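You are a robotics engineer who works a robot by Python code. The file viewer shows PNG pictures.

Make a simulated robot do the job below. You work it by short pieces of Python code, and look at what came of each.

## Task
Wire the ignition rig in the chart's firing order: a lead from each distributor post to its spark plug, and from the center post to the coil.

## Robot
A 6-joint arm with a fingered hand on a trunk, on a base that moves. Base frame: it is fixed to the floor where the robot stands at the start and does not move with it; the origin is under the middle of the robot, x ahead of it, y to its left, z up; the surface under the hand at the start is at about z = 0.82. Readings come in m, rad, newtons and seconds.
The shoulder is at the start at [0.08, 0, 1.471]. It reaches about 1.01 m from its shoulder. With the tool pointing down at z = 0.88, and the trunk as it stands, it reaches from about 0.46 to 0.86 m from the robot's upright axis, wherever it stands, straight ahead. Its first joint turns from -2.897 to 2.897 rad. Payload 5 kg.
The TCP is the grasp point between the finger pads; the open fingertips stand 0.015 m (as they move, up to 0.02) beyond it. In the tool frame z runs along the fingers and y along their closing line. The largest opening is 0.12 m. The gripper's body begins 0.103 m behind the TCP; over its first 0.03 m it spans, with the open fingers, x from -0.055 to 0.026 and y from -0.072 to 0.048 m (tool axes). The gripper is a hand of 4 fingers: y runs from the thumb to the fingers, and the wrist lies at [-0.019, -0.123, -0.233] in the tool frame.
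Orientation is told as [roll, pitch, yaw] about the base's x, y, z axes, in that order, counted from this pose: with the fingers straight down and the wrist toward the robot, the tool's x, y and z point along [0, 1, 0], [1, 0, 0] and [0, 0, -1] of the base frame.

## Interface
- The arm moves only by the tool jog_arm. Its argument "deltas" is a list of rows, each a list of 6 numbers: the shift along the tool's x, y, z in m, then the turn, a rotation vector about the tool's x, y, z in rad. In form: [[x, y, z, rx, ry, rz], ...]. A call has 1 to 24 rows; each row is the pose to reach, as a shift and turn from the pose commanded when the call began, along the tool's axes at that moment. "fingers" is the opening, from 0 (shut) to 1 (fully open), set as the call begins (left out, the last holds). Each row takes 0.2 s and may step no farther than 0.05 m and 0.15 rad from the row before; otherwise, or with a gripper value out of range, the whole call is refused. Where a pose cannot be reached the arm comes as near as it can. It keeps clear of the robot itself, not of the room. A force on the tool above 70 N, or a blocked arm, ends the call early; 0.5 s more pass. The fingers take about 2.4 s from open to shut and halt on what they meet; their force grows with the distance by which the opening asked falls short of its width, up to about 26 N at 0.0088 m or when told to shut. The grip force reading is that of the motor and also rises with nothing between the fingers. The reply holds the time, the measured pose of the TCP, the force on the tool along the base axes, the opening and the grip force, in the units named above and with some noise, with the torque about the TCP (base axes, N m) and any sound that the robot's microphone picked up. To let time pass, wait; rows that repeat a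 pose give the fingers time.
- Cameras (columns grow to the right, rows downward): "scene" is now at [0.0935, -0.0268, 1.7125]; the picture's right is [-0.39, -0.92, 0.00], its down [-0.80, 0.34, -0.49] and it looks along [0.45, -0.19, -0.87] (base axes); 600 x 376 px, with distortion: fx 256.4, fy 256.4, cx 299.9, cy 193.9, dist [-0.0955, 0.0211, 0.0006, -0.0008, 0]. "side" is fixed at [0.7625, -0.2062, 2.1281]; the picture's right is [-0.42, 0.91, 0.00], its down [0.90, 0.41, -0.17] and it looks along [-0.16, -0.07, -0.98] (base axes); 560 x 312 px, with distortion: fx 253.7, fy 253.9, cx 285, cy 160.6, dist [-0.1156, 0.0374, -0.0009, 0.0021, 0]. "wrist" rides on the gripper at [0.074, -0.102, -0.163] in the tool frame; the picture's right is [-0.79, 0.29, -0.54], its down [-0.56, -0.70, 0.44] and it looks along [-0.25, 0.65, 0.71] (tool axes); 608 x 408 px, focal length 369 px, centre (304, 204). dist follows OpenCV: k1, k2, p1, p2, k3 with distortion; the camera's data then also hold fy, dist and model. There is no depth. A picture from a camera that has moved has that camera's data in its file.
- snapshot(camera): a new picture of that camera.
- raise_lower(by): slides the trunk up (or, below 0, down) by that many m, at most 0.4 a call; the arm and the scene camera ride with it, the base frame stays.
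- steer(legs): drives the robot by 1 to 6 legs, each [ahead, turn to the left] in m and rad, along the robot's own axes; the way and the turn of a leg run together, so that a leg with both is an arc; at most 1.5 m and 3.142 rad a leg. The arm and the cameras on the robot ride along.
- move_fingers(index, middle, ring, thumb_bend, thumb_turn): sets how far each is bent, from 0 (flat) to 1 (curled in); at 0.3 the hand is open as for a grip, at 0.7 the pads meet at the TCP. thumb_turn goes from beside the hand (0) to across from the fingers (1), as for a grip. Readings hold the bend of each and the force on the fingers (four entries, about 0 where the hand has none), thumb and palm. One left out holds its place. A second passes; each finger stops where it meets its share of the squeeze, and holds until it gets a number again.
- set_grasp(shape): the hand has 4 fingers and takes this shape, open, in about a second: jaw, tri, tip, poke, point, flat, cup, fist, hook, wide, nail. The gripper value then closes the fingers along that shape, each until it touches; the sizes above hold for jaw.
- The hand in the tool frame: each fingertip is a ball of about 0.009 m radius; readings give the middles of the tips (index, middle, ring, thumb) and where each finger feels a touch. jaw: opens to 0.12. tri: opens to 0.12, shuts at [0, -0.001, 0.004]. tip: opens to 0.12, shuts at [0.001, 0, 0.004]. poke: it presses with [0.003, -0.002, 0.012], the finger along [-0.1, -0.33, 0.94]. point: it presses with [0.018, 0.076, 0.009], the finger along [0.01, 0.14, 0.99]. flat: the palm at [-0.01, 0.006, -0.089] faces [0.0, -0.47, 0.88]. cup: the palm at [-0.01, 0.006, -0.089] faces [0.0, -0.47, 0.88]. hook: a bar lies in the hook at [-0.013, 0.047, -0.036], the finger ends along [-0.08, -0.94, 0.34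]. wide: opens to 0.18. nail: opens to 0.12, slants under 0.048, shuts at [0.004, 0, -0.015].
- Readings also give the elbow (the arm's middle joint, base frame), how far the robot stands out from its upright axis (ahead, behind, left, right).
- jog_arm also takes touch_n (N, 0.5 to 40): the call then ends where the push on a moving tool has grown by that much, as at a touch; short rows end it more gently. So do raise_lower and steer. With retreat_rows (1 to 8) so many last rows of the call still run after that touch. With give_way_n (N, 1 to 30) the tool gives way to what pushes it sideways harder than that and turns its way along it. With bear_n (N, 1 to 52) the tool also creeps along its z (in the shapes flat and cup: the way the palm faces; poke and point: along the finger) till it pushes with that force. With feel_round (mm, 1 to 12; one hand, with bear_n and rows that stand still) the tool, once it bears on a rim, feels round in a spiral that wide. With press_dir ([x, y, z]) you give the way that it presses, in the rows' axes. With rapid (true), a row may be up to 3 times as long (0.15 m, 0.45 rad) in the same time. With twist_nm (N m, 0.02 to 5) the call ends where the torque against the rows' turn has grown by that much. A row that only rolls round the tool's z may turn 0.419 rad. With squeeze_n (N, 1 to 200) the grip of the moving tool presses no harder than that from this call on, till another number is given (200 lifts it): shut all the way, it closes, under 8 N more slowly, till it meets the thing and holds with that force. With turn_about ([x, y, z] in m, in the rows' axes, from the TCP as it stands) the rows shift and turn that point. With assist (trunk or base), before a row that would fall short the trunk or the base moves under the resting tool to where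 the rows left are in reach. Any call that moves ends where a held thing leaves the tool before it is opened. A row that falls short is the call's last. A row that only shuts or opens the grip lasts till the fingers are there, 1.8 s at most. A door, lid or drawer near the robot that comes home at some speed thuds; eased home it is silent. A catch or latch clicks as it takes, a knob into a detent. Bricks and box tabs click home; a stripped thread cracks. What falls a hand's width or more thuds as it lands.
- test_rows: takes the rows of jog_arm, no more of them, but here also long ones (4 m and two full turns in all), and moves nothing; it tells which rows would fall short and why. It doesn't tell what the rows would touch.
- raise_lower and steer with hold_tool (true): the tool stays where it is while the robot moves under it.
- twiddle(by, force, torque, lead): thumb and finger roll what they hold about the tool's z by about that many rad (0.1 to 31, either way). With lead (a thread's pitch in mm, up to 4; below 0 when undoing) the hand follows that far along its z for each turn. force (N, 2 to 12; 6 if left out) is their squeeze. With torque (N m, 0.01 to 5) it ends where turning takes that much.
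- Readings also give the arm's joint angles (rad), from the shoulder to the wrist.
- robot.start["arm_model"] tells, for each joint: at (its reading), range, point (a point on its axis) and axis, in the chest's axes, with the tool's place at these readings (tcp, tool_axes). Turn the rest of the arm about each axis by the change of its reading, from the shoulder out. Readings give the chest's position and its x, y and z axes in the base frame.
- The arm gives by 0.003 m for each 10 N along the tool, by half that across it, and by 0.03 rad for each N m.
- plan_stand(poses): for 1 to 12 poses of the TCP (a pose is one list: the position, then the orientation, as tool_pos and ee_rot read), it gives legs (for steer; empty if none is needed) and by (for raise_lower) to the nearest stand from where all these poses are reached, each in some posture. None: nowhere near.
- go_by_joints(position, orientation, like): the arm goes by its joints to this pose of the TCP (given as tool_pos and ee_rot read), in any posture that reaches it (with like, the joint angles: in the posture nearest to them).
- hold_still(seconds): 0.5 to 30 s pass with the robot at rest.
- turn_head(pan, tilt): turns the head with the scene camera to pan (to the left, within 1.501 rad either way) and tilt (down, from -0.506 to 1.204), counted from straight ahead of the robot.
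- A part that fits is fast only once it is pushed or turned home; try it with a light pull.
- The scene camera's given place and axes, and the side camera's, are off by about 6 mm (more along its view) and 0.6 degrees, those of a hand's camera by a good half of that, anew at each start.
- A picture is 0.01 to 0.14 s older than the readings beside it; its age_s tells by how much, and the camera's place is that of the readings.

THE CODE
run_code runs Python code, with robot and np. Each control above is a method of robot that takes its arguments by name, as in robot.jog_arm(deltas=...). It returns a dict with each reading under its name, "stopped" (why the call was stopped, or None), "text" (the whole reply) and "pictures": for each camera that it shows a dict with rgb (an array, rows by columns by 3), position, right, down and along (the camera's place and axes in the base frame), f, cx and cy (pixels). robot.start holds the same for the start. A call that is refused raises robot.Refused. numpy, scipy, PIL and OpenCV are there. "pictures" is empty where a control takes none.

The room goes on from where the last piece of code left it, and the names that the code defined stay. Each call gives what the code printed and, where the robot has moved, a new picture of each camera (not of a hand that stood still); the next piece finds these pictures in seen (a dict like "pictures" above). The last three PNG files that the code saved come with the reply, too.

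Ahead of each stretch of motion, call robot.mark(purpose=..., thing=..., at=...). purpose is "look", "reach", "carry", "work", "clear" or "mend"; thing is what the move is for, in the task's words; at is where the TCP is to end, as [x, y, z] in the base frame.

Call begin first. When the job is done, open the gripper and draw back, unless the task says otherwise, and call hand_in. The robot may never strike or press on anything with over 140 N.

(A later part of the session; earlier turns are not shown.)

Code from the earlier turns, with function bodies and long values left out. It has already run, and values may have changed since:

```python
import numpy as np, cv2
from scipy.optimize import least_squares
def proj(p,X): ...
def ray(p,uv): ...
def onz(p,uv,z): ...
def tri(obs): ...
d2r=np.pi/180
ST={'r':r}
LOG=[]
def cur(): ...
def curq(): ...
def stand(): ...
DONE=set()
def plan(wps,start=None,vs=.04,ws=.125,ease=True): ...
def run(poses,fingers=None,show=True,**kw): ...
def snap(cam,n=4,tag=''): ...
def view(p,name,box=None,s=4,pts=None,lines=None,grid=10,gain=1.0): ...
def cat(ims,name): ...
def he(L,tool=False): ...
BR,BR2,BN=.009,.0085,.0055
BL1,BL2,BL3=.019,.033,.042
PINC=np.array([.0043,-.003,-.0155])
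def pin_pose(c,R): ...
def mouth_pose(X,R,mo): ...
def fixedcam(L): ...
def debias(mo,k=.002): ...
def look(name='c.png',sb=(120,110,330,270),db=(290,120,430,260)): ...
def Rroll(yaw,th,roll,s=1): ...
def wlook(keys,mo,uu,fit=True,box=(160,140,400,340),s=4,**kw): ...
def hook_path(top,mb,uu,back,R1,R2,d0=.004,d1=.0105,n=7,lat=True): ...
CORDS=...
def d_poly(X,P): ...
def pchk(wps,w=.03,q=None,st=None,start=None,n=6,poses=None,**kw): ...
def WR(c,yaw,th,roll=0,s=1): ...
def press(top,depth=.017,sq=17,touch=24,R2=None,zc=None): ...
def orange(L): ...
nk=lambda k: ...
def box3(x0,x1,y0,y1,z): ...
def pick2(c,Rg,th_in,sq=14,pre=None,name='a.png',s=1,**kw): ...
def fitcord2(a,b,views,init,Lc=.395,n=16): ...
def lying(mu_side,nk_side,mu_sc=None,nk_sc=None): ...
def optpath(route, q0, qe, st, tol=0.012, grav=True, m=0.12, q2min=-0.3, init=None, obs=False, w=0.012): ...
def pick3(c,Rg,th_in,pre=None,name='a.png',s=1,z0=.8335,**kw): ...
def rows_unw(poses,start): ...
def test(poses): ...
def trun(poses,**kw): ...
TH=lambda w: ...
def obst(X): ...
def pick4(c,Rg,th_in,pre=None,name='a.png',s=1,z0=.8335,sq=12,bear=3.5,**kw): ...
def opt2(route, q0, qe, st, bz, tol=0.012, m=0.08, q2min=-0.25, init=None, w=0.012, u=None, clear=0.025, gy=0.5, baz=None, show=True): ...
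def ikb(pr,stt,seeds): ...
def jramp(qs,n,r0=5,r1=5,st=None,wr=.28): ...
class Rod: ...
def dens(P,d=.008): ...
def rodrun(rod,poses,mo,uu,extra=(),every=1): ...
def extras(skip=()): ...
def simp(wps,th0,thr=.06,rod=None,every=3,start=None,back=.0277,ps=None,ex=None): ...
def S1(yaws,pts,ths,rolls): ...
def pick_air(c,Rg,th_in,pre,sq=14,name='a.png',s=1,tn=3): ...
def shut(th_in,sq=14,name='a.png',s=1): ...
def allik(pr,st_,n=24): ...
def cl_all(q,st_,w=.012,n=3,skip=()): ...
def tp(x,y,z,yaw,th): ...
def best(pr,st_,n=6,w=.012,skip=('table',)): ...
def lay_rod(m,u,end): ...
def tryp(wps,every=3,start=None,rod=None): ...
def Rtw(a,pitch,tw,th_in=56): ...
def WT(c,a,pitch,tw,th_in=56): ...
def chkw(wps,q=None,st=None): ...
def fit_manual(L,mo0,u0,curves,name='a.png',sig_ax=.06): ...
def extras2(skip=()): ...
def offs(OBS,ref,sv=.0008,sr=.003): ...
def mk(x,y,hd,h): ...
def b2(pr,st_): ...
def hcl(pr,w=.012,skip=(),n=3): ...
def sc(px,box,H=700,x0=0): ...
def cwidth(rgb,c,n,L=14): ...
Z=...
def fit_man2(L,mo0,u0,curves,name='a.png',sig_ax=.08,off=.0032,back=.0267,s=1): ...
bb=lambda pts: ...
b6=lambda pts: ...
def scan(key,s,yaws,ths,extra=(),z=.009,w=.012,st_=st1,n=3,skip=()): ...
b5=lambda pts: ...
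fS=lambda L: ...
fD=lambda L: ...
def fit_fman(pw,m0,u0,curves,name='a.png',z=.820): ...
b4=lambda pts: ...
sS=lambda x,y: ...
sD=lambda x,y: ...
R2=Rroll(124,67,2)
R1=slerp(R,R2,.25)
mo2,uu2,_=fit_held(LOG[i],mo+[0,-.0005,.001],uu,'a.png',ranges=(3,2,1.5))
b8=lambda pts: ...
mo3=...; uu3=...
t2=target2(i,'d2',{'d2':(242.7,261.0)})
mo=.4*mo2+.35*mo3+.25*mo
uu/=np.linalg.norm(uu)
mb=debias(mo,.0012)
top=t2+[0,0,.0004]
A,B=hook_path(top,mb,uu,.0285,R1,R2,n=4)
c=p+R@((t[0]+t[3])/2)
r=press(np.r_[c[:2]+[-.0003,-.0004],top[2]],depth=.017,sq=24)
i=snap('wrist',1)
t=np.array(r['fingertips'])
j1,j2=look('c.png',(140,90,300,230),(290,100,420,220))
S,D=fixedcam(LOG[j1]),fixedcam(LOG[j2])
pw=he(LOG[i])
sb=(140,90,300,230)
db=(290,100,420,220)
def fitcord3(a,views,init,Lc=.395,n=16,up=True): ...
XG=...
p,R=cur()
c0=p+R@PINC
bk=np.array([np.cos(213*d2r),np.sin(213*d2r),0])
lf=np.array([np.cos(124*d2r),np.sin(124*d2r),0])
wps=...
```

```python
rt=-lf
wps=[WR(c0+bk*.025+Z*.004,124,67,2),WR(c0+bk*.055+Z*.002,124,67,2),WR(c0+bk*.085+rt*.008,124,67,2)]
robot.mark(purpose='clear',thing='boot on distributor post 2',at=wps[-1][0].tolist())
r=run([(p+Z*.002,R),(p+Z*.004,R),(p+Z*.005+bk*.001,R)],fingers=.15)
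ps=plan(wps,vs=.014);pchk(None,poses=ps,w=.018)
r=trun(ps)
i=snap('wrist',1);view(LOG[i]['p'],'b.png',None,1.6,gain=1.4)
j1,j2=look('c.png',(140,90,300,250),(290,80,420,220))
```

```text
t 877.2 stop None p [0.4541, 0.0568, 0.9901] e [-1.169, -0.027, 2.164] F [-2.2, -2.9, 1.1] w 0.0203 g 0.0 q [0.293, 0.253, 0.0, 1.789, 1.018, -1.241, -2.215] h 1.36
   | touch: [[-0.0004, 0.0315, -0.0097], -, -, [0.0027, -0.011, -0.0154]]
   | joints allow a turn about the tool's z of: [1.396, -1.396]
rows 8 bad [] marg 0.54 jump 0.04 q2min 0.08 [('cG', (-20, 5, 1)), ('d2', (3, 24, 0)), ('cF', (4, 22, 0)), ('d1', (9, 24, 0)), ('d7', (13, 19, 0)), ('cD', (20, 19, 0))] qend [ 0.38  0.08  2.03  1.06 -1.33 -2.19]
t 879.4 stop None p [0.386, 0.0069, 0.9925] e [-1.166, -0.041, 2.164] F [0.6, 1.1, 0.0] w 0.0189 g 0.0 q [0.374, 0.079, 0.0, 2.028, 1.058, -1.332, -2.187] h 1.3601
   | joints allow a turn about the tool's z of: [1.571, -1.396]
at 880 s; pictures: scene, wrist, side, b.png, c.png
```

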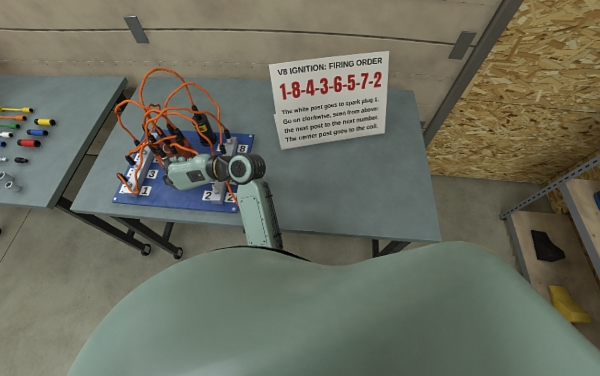

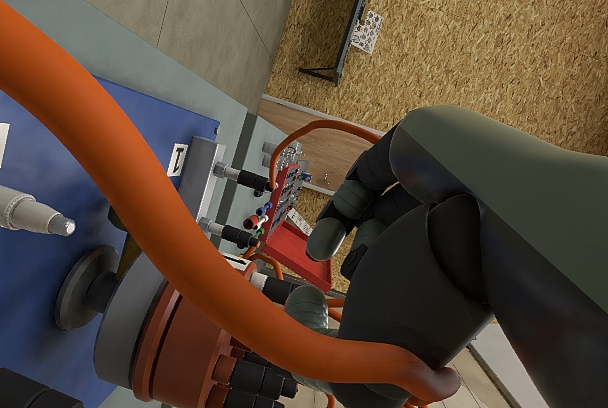

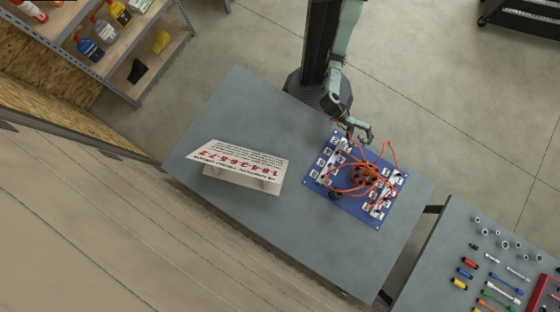

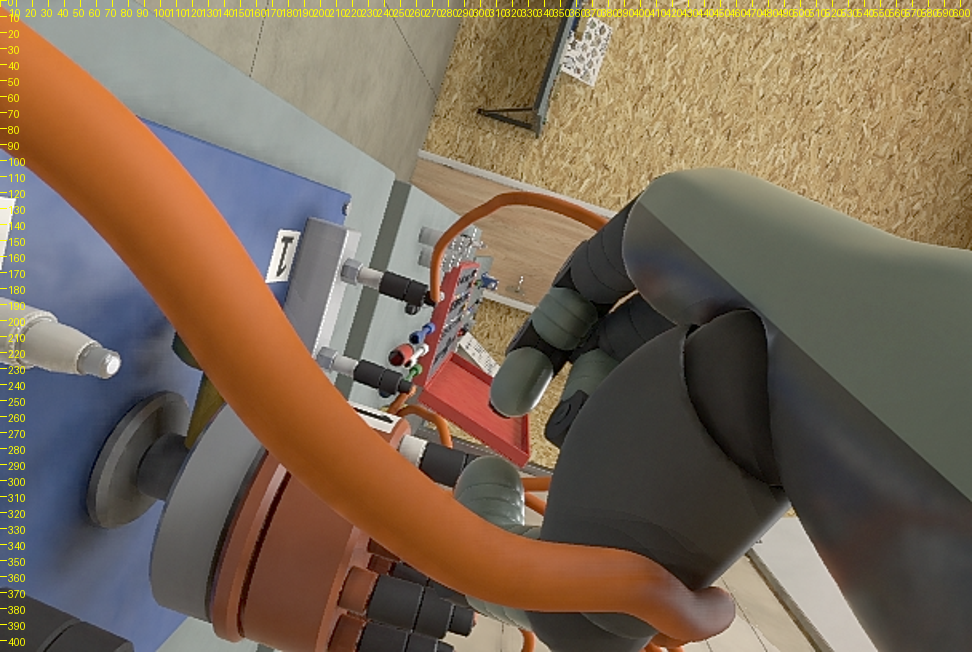

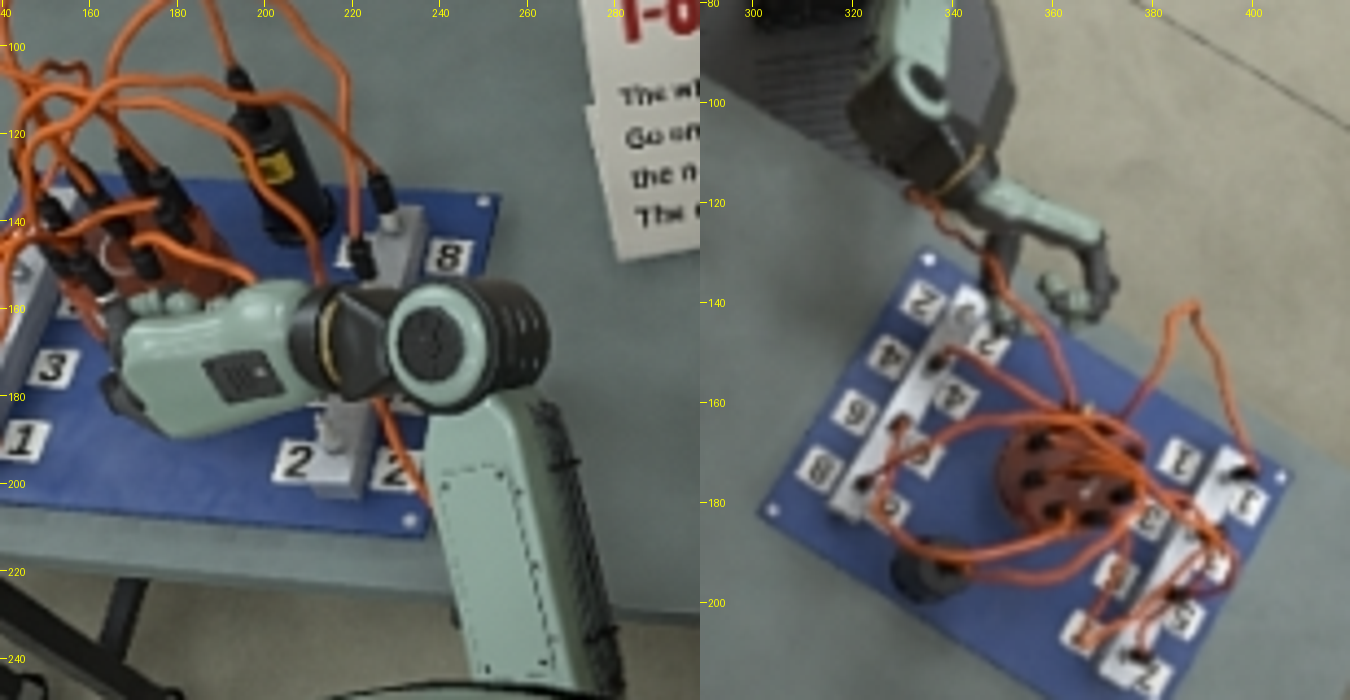

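```python
j1=snap('scene',4);j2=snap('side',4);S,D=fixedcam(LOG[j1]),fixedcam(LOG[j2]);pw=he(LOG[i]);sb=(140,90,300,250);db=(290,80,420,220)
XG=fitcord3(nk('d2'),[(S,[sc(u,sb) for u in [(140,238),(180,248),(245,275),(380,405),(400,450),(428,495)]],.003),(D,[sc(u,db,x0=700) for u in [(1070,390),(1048,335),(1003,283),(972,247),(942,227),(918,198)]],.003),(pw,[(445,385),(400,365),(330,357),(260,325),(180,255),(100,150),(20,55)],.002)],XG[1:])
print(XG.round(3));CORDS['G']=XG
a=view(LOG[j1]['p'],None,(215,170,265,245),9,grid=10,gain=1.5,lines=[proj(S,XG)]);b=view(LOG[j2]['p'],None,(315,100,365,150),13,grid=10,gain=1.8,lines=[proj(D,XG)]);cat([a,b],'a.png')
print(onz(S,(243.3,230.5),.80),onz(S,(243.3,230.5),.78),cl_all(curq(),stand(),.018,4))
```

```text
cost 11.3
[[ 0.446  0.048  1.009]
 [ 0.435  0.034  1.026]
 [ 0.421  0.016  1.039]
 [ 0.407 -0.004  1.048]
 [ 0.394 -0.026  1.054]
 [ 0.381 -0.048  1.055]
 [ 0.37  -0.071  1.049]
 [ 0.357 -0.091  1.038]
 [ 0.345 -0.108  1.023]
 [ 0.335 -0.122  1.003]
 [ 0.323 -0.133  0.983]
 [ 0.307 -0.139  0.963]
 [ 0.292 -0.146  0.943]
 [ 0.282 -0.154  0.92 ]
 [ 0.273 -0.163  0.897]
 [ 0.264 -0.171  0.873]]
[ 0.2398 -0.1506  0.8   ] [ 0.2473 -0.1463  0.78  ] [('cG', (-5, 5)), ('cI', (38, 21)), ('p4', (44, 3)), ('cF', (64, 22))]
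at 880 s; pictures: a.png
```

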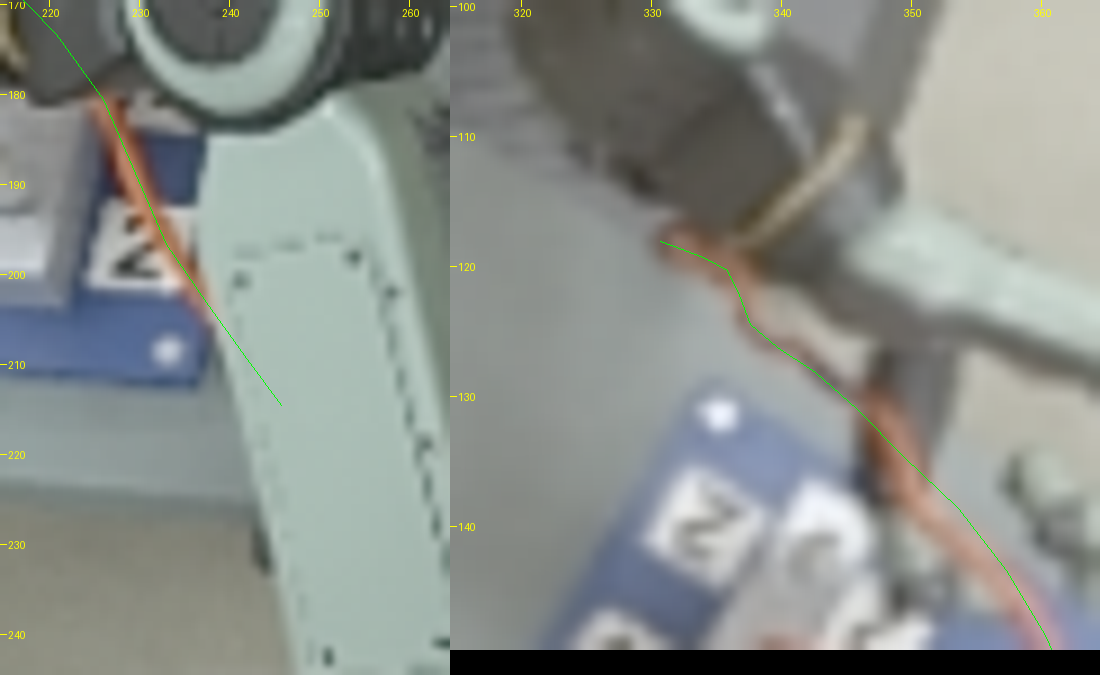

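```python
p,R=cur();c1=p+R@PINC;sw=np.array([np.cos(292*d2r),np.sin(292*d2r),0])
wps=[WR(c1+sw*.012+Z*.014,123,67,2),WR(c1+sw*.04+Z*.024,122,67,2),WR(c1+sw*.062+Z*.026,122,67,2)]
CG=CORDS.pop('G');ps=plan(wps,vs=.011);pchk(None,poses=ps,w=.018);print(test(ps))
robot.mark(purpose='work',thing='free end of the lead for plug 2',at=wps[-1][0].tolist())
r=trun(ps)
i=snap('wrist',1)
j1,j2=look('c.png',(140,90,320,250),(280,80,420,220))
```

```text
rows 8 bad [] marg 0.5 jump 0.03 q2min 0.08 [('cI', (19, 25, 7)), ('p4', (45, 3, 0)), ('cF', (65, 22, 0)), ('cap', (69, 24, 0)), ('d2', (71, 24, 0)), ('d1', (84, 24, 0))] qend [ 0.52  0.13  2.05  1.11 -1.44 -2.17]
every row is in reach
t 881.8 stop None p [0.4102, -0.0514, 1.0193] e [-1.172, -0.036, 2.137] F [0.1, -0.1, -0.6] w 0.0195 g 0.1 q [0.522, 0.129, 0.0, 2.049, 1.119, -1.45, -2.175] h 1.3601
   | joints allow a turn about the tool's z of: [4.189, -1.222]
at 882 s; pictures: scene, wrist, side, c.png
```

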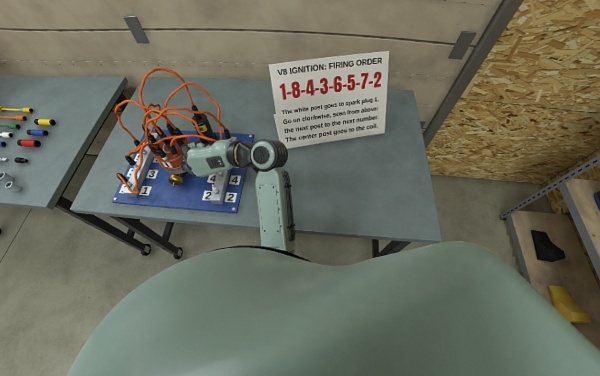

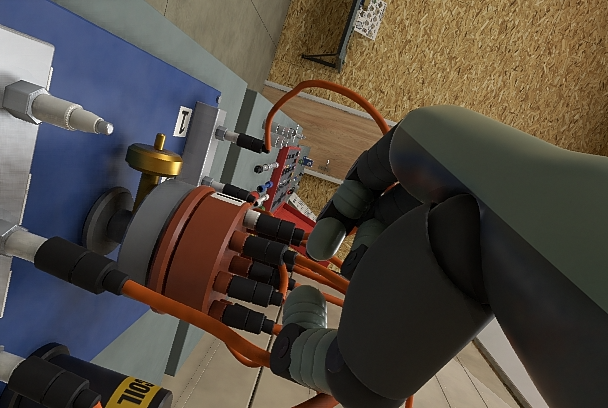

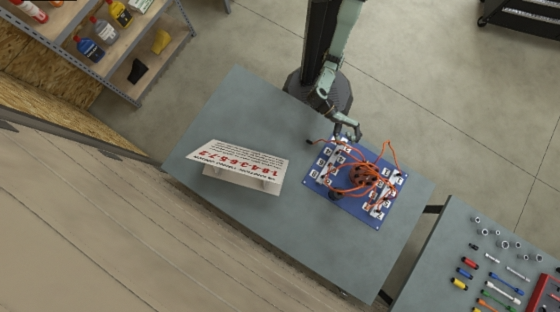

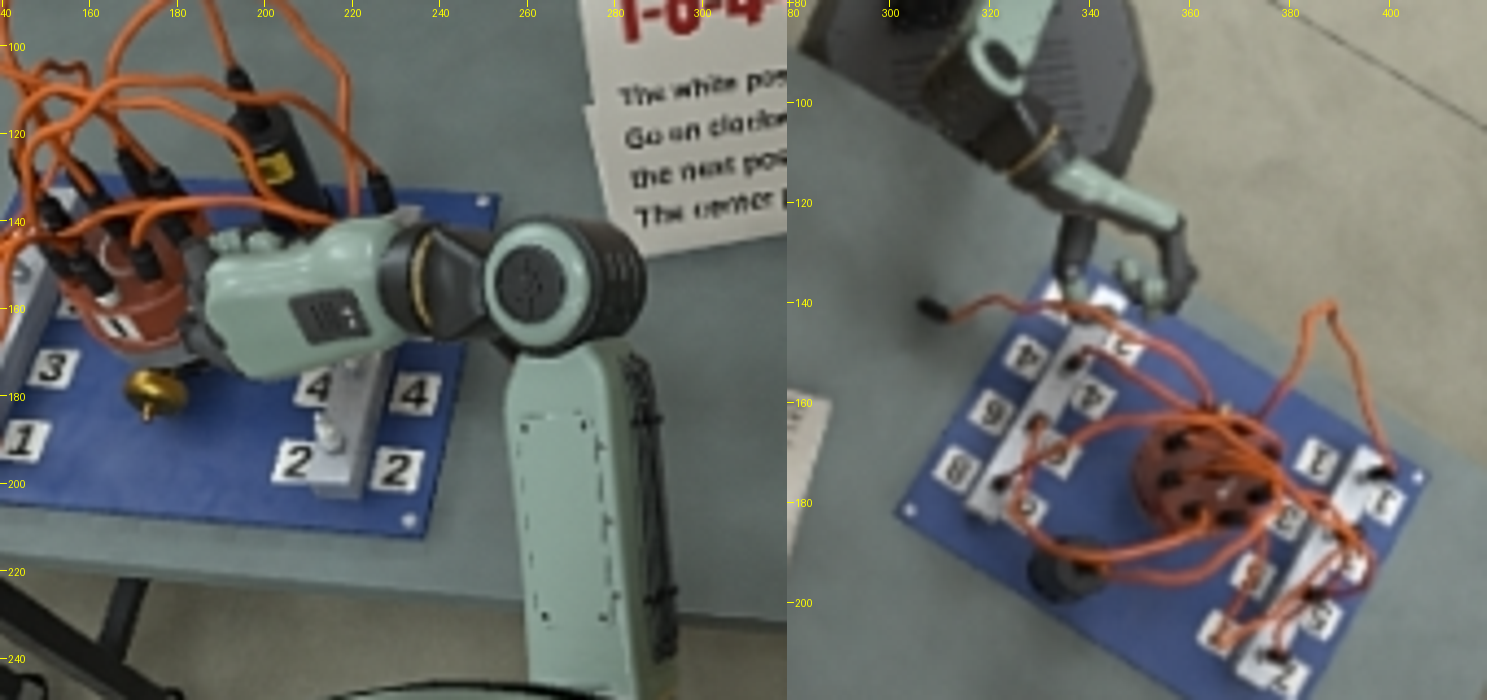

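```python
j1=snap('scene',3);j2=snap('side',6);S,D=fixedcam(LOG[j1]),fixedcam(LOG[j2]);sb=(140,90,320,250);db=(280,80,420,220)
view(LOG[j2]['p'],'a.png',(298,128,343,156),24,grid=5,gain=1.6)
fD=lambda L:[sc(u,db,x0=787) for u in L]
mT,uT=lying(*fD([(919,302),(946,318)]))
XG=fitcord2(nk('d2'),mT-.04*uT+[0,0,.012],[(S,[sc(u,sb) for u in [(140,225),(175,207),(240,202),(300,213)]],.003),(D,fD([(1210,395),(1185,360),(1130,335),(1070,305),(1000,298),(965,315)]),.003)],[[.445,.02,1.05],[.44,-.04,1.06],[.425,-.11,1.01],[.415,-.17,.93]]);print(XG.round(3));CORDS['G']=XG
print(cl_all(curq(),stand(),.019,3))
```

```text
[ 0.4131 -0.2426  0.829 ] az -97 len 0.033
cost 7.4
[[ 0.446  0.048  1.009]
 [ 0.437  0.032  1.029]
 [ 0.43   0.012  1.046]
 [ 0.426 -0.011  1.058]
 [ 0.426 -0.037  1.062]
 [ 0.425 -0.064  1.059]
 [ 0.422 -0.089  1.05 ]
 [ 0.416 -0.11   1.034]
 [ 0.411 -0.128  1.014]
 [ 0.408 -0.143  0.992]
 [ 0.407 -0.157  0.968]
 [ 0.407 -0.168  0.944]
 [ 0.409 -0.178  0.918]
 [ 0.412 -0.186  0.892]
 [ 0.416 -0.194  0.867]
 [ 0.418 -0.203  0.841]]
[('cG', (-7, 21)), ('cI', (18, 25)), ('p4', (49, 25))]
at 882 s; pictures: a.png
```

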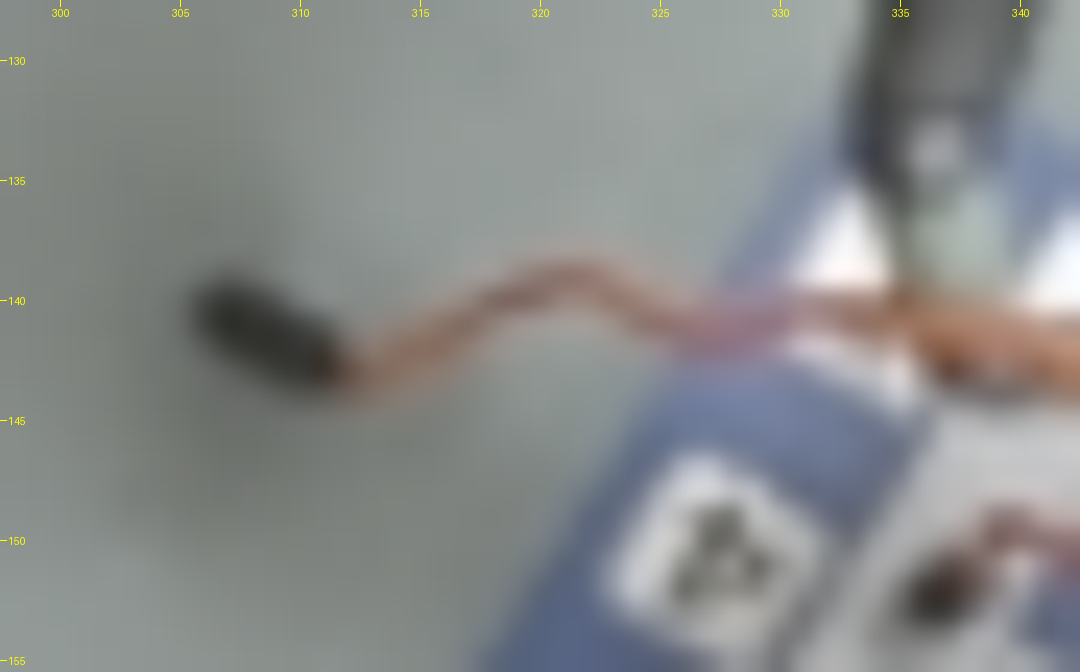

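```python
wps=[WR([.372,-.075,1.018],121,-66,1,-1),WR([.335,-.11,1.0],108,-58,0,-1),WR([.315,-.18,.965],72,-38,0,-1),WR([.335,-.265,.935],30,-16,0,-1)]
Q=[curq()]+chkw(wps);ps=jramp(Q,19,r0=3,r1=3,wr=.16);pchk(None,poses=ps,w=.02);print(test(ps))
```

```text
[ 0.54  0.06  2.14  1.09 -1.47 -2.15] 0.0 yaw 121 gy 0.02 [('cG', (15, 3)), ('cI', (47, 25)), ('p4', (61, 25))]
[ 0.53 -0.07  2.32  0.87 -1.45 -1.92] 0.0 yaw 108 gy 0.00 [('cG', (57, 19)), ('p2', (89, 24)), ('p4', (91, 24))]
[ 0.45 -0.14  2.45  0.34 -1.47 -1.24] 0.0 yaw 72 gy 0.00 [('cG', (56, 22)), ('p2', (97, 0)), ('cI', (108, 22))]
[ 0.58 -0.04  2.34  0.11 -1.62 -0.57] 0.0 yaw 30 gy 0.00 [('cG', (53, 1)), ('table', (104, 24)), ('p4', (139, 1))]
max step 0.021 0.131
rows 19 bad [] marg 0.12 jump 0.13 q2min -0.14 [('cG', (-7, 3, 0)), ('cI', (21, 25, 0)), ('p4', (50, 25, 0)), ('p2', (86, 24, 6)), ('p6', (93, 3, 0)), ('d2', (97, 24, 0))] qend [ 0.58 -0.04  2.34  0.11 -1.62 -0.57]
every row is in reach
at 882 s; pictures: scene, wrist, side
```

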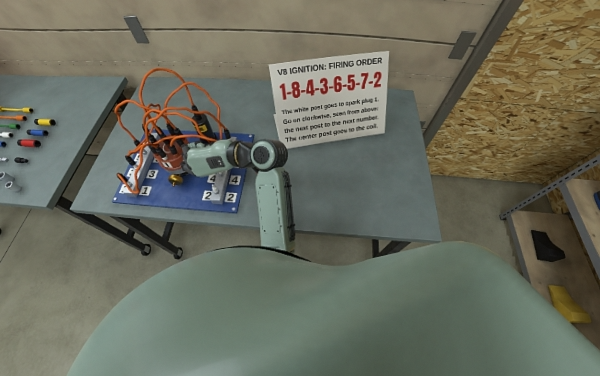

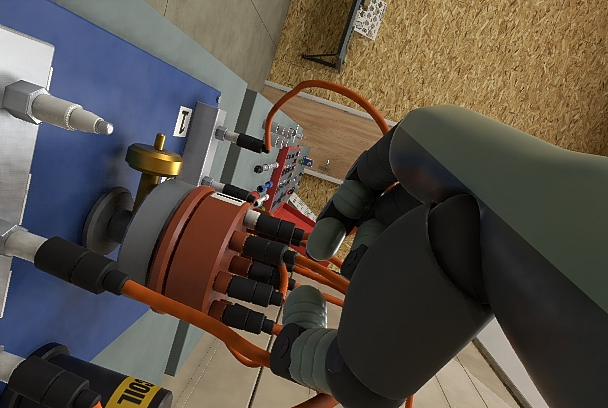

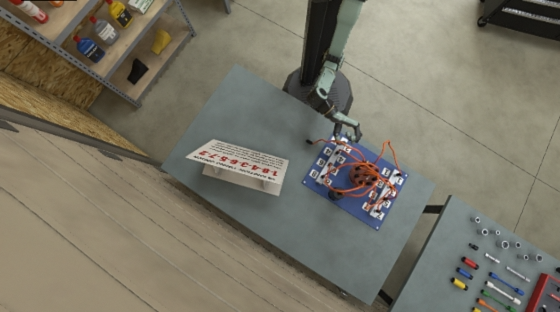

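```python
import inspect,time
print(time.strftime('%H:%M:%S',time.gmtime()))
print(len(ps), cur(), curq())
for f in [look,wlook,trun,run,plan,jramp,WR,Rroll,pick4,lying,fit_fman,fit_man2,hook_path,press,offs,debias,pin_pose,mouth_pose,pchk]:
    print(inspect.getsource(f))
```

```text
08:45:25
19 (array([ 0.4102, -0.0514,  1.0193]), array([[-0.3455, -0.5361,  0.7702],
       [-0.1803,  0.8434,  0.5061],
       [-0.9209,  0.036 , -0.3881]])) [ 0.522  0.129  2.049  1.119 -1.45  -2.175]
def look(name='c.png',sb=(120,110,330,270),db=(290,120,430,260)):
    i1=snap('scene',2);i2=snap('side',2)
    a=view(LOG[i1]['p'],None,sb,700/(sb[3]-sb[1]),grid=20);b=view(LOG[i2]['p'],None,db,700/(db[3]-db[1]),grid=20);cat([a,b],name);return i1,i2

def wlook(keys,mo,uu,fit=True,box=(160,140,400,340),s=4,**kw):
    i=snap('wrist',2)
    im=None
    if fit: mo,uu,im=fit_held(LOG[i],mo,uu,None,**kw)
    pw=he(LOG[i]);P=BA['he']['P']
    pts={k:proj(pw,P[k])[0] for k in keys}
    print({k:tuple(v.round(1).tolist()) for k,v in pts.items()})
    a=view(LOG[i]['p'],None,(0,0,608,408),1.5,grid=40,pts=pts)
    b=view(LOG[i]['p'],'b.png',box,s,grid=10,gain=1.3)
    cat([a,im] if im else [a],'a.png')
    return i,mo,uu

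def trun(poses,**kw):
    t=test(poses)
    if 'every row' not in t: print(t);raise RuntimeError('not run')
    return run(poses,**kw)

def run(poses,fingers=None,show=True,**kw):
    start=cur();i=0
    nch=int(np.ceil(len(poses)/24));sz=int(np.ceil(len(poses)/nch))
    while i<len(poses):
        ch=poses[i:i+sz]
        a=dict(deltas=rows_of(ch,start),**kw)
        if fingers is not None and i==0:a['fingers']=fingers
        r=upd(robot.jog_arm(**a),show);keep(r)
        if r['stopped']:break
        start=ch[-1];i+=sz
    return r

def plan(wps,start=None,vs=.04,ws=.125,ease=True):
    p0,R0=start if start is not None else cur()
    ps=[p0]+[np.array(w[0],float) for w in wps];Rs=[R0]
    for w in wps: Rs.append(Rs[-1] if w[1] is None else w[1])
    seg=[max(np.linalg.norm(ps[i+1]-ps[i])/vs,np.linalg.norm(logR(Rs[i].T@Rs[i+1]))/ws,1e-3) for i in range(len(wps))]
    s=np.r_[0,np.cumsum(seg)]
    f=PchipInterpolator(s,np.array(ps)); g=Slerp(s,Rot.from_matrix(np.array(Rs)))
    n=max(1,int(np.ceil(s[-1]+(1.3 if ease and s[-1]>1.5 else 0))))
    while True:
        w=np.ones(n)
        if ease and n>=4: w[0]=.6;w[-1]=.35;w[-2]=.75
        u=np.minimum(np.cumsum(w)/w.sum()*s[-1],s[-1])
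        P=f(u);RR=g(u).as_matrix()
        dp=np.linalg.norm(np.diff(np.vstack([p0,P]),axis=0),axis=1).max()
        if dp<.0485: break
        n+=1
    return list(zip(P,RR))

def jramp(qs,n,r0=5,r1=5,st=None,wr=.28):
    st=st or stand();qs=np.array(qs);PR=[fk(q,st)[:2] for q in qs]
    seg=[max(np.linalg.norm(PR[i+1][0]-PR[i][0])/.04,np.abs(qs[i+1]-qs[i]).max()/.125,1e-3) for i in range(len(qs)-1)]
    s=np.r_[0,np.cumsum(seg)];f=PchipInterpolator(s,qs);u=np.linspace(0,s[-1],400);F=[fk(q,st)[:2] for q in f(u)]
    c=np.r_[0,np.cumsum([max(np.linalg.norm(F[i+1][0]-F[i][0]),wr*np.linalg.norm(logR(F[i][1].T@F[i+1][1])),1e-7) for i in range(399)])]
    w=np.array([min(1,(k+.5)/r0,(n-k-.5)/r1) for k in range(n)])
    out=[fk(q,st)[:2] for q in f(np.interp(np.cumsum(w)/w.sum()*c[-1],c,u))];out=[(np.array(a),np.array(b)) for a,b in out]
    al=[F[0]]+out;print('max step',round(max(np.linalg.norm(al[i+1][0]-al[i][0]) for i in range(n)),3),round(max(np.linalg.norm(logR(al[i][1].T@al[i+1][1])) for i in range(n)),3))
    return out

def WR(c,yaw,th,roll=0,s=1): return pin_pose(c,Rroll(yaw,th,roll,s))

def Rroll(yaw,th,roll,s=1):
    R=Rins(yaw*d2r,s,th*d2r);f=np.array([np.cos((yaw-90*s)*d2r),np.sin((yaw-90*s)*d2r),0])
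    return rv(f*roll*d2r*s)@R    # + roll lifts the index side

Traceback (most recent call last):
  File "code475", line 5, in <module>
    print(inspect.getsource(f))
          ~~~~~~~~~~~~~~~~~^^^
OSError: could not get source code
at 882 s; pictures: none, as the robot has not moved
```

```python
j1,j2=look('c.png',(100,60,290,220),(290,120,420,230))
```

```text
at 882 s; pictures: c.png
```

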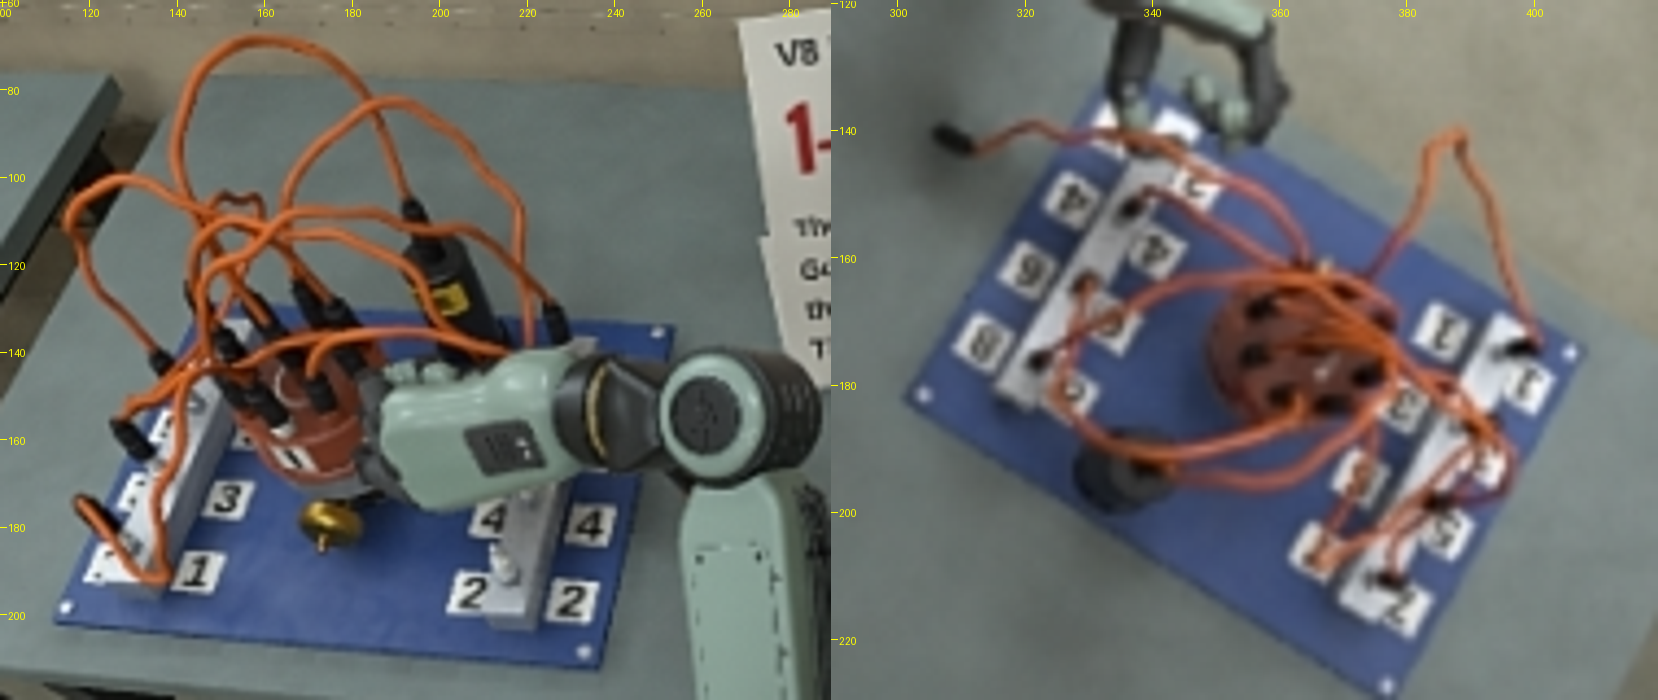

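```python
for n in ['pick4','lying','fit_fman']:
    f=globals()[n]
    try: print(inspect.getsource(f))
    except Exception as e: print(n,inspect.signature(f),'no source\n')
print(test(ps))
robot.mark(purpose='reach',thing='free boot of lead 2',at=[float(v) for v in ps[-1][0]])
r=trun(ps,fingers=.19)
j1,j2=look('c.png',(150,100,330,240),(280,110,380,200))
i=snap('wrist',2);view(LOG[i]['p'],'a.png',(0,0,608,408),2,grid=40);print(j1,j2,i)
```

```text
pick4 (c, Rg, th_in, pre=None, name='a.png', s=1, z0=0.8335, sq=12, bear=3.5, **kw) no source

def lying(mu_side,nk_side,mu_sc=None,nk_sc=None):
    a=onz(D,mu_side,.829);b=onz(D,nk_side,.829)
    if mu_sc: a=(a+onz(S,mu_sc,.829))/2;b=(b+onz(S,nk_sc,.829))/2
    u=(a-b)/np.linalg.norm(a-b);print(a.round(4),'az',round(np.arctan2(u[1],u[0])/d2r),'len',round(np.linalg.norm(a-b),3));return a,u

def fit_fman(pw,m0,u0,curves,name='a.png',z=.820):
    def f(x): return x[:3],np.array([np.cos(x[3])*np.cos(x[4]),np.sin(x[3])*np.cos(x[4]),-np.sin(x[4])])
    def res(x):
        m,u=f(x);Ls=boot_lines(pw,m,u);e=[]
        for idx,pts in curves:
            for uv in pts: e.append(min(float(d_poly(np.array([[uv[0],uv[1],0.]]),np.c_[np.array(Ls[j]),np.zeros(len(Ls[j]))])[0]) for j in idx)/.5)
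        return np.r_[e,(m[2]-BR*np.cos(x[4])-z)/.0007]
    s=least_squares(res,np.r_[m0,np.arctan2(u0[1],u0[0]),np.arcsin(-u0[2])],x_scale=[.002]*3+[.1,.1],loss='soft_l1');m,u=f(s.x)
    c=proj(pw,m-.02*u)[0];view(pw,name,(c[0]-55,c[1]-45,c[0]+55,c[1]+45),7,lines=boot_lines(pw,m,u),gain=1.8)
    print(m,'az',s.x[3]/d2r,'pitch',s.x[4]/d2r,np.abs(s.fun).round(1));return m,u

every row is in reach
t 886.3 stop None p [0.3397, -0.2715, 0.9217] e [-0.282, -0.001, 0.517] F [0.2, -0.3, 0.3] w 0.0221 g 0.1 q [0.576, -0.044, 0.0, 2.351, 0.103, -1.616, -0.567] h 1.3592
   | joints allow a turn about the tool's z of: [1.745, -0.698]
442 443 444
at 886 s; pictures: scene, wrist, side, c.png, a.png
```

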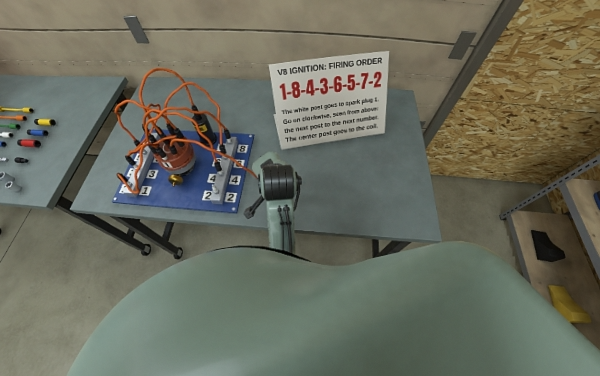

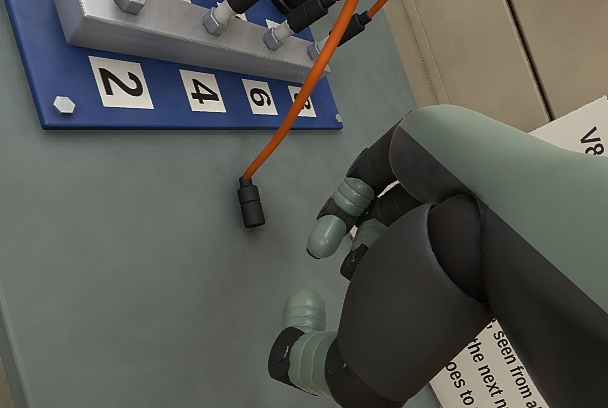

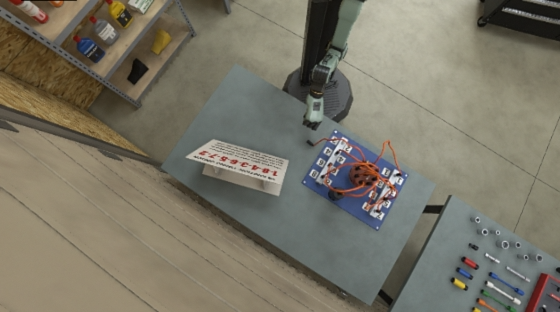

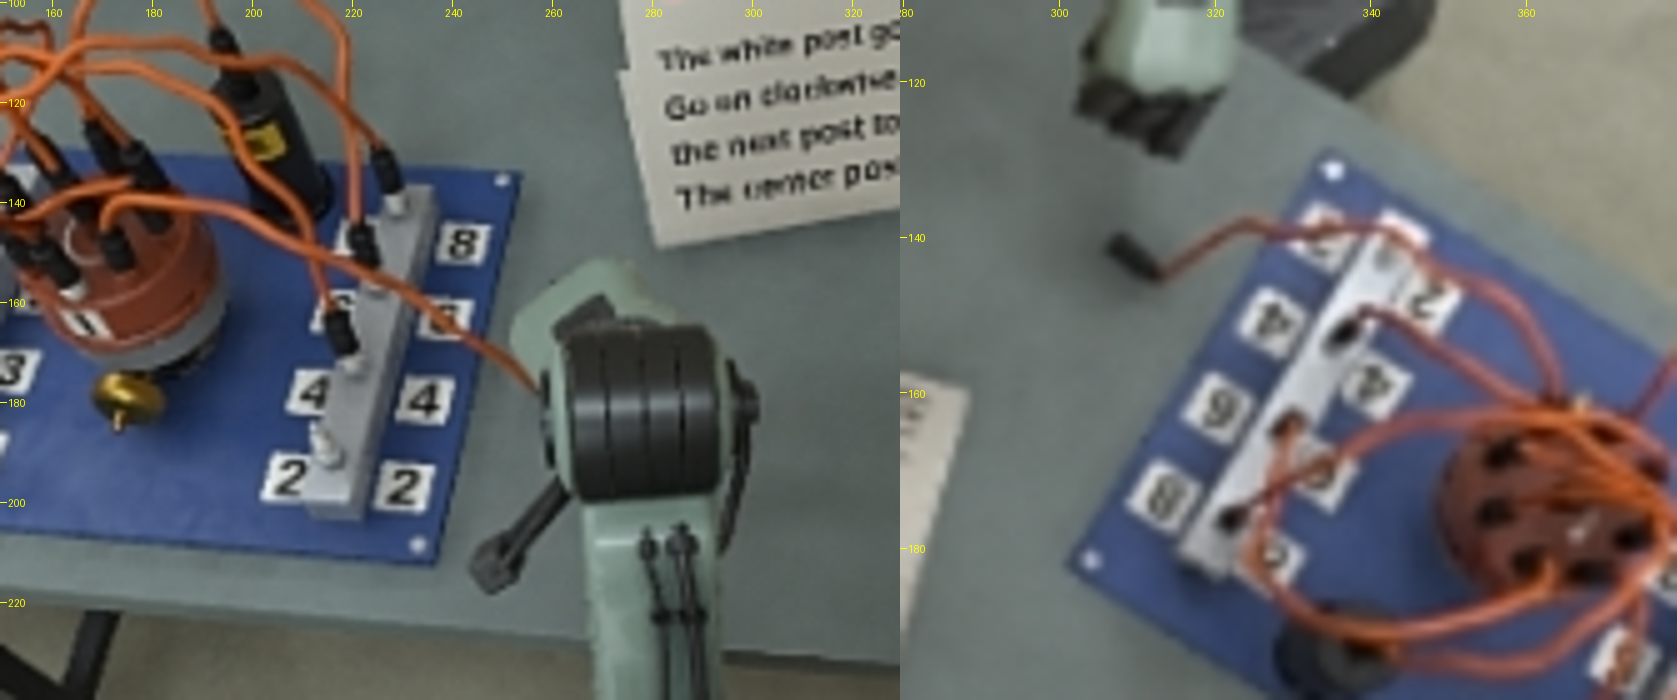

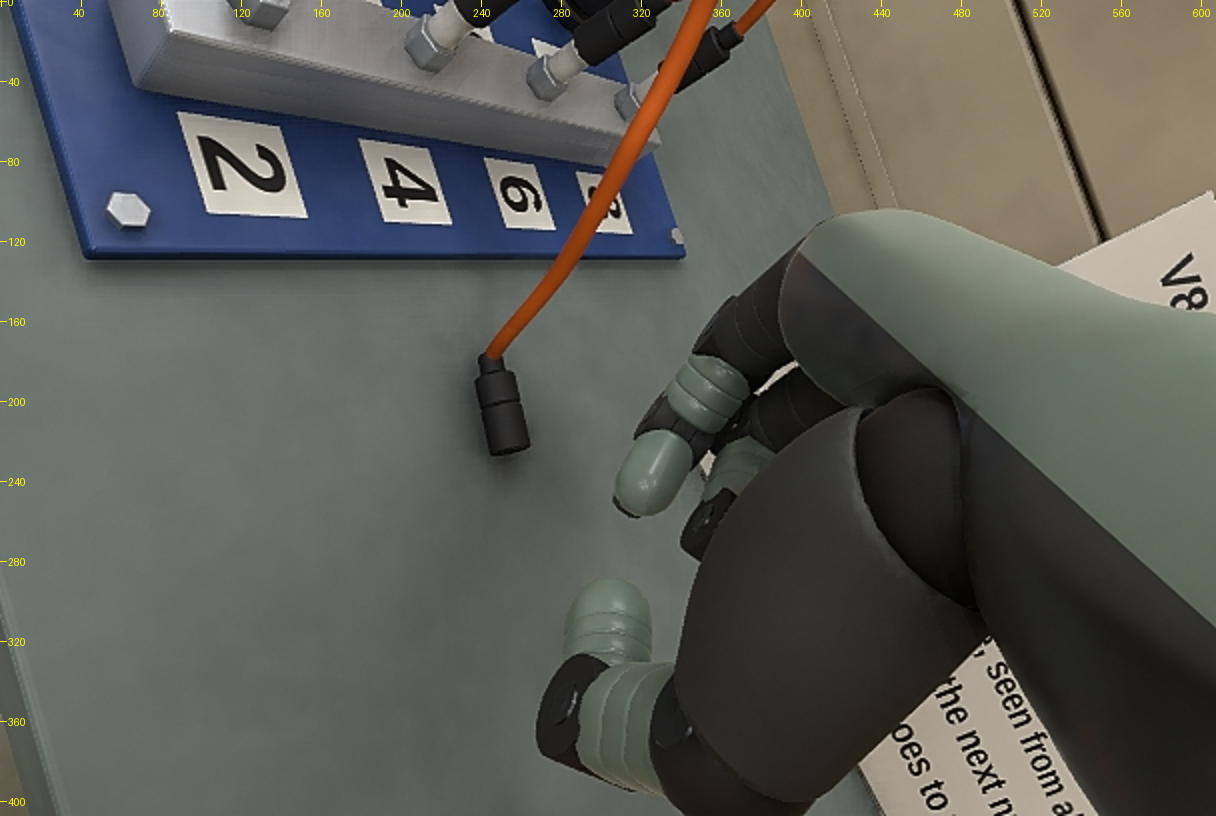

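```python
pw=he(LOG[444]);D=fixedcam(LOG[443]) if False else None
a=view(LOG[444]['p'],None,(225,160,285,240),10,grid=10,gain=2.0)
b=view(LOG[443]['p'],None,(300,130,330,155),32,grid=5,gain=1.5)
cat([a,b],'a.png')
```

```text
at 886 s; pictures: a.png
```

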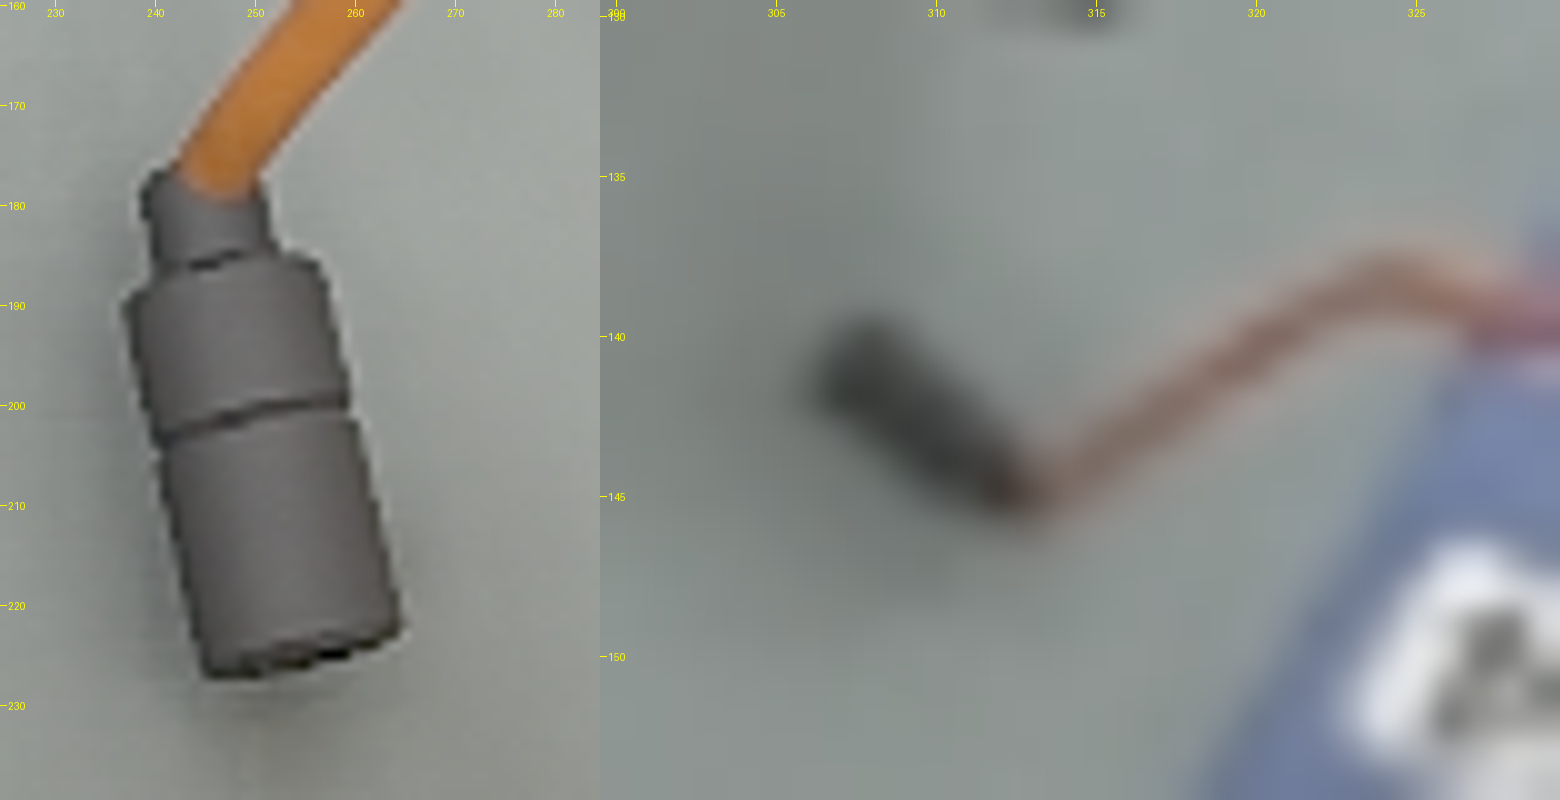

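```python
S=fixedcam(LOG[442]);D=fixedcam(LOG[443]);pw=he(LOG[444])
q_=lambda *ps_:[(225+x/10-.5,160+y/10-.5) for x,y in ps_]
cv=[([0],q_((210,670),(300,646),(398,626))),([2,3],q_((162,465),(199,655),(358,425),(403,615))),([1],q_((170,437),(250,417),(335,403))),([5,6],q_((123,315),(150,425),(327,285),(349,392))),([4],q_((135,293),(220,262),(305,257))),([8,9],q_((141,205),(152,265),(266,200),(277,245)))]
mS=(299.5+(840-600)/32,129.5+350/32);nS=(299.5+(1030-600)/32,129.5+492/32)
print(mS,nS)
print(tri([(pw,(254.5,224)),(D,mS)]),tri([(pw,(244.5,177.5)),(D,nS)]))
m,u=fit_fman(pw,np.array([.413,-.243,.828]),np.array([-.2,-.95,-.1]),cv)
print(proj(D,m),proj(D,m-BL3*u),BR,BR2,BN,BL1,BL2,BL3)
```

```text
(307.0, 140.4375) (312.9375, 144.875)
(array([ 0.4132, -0.2371,  0.8284]), [0.000894130377266099, 0.0008941303772660704]) (array([ 0.4225, -0.198 ,  0.83  ]), [0.00016782164499709406, 0.0001678216449970765])
[ 0.4132 -0.238   0.8289] az -101.13831170001221 pitch 3.3864863303926884 [0.6 0.5 0.4 1.6 0.5 0.8 0.5 0.6 0.3 0.2 0.6 0.1 0.5 0.1 0.2 1.4 0.  0.7 0.2 0.6 0.4 0.2]
[[306.7031 140.2612]] [[313.2982 144.6995]] 0.009 0.0085 0.0055 0.019 0.033 0.042
at 886 s; pictures: a.png
```

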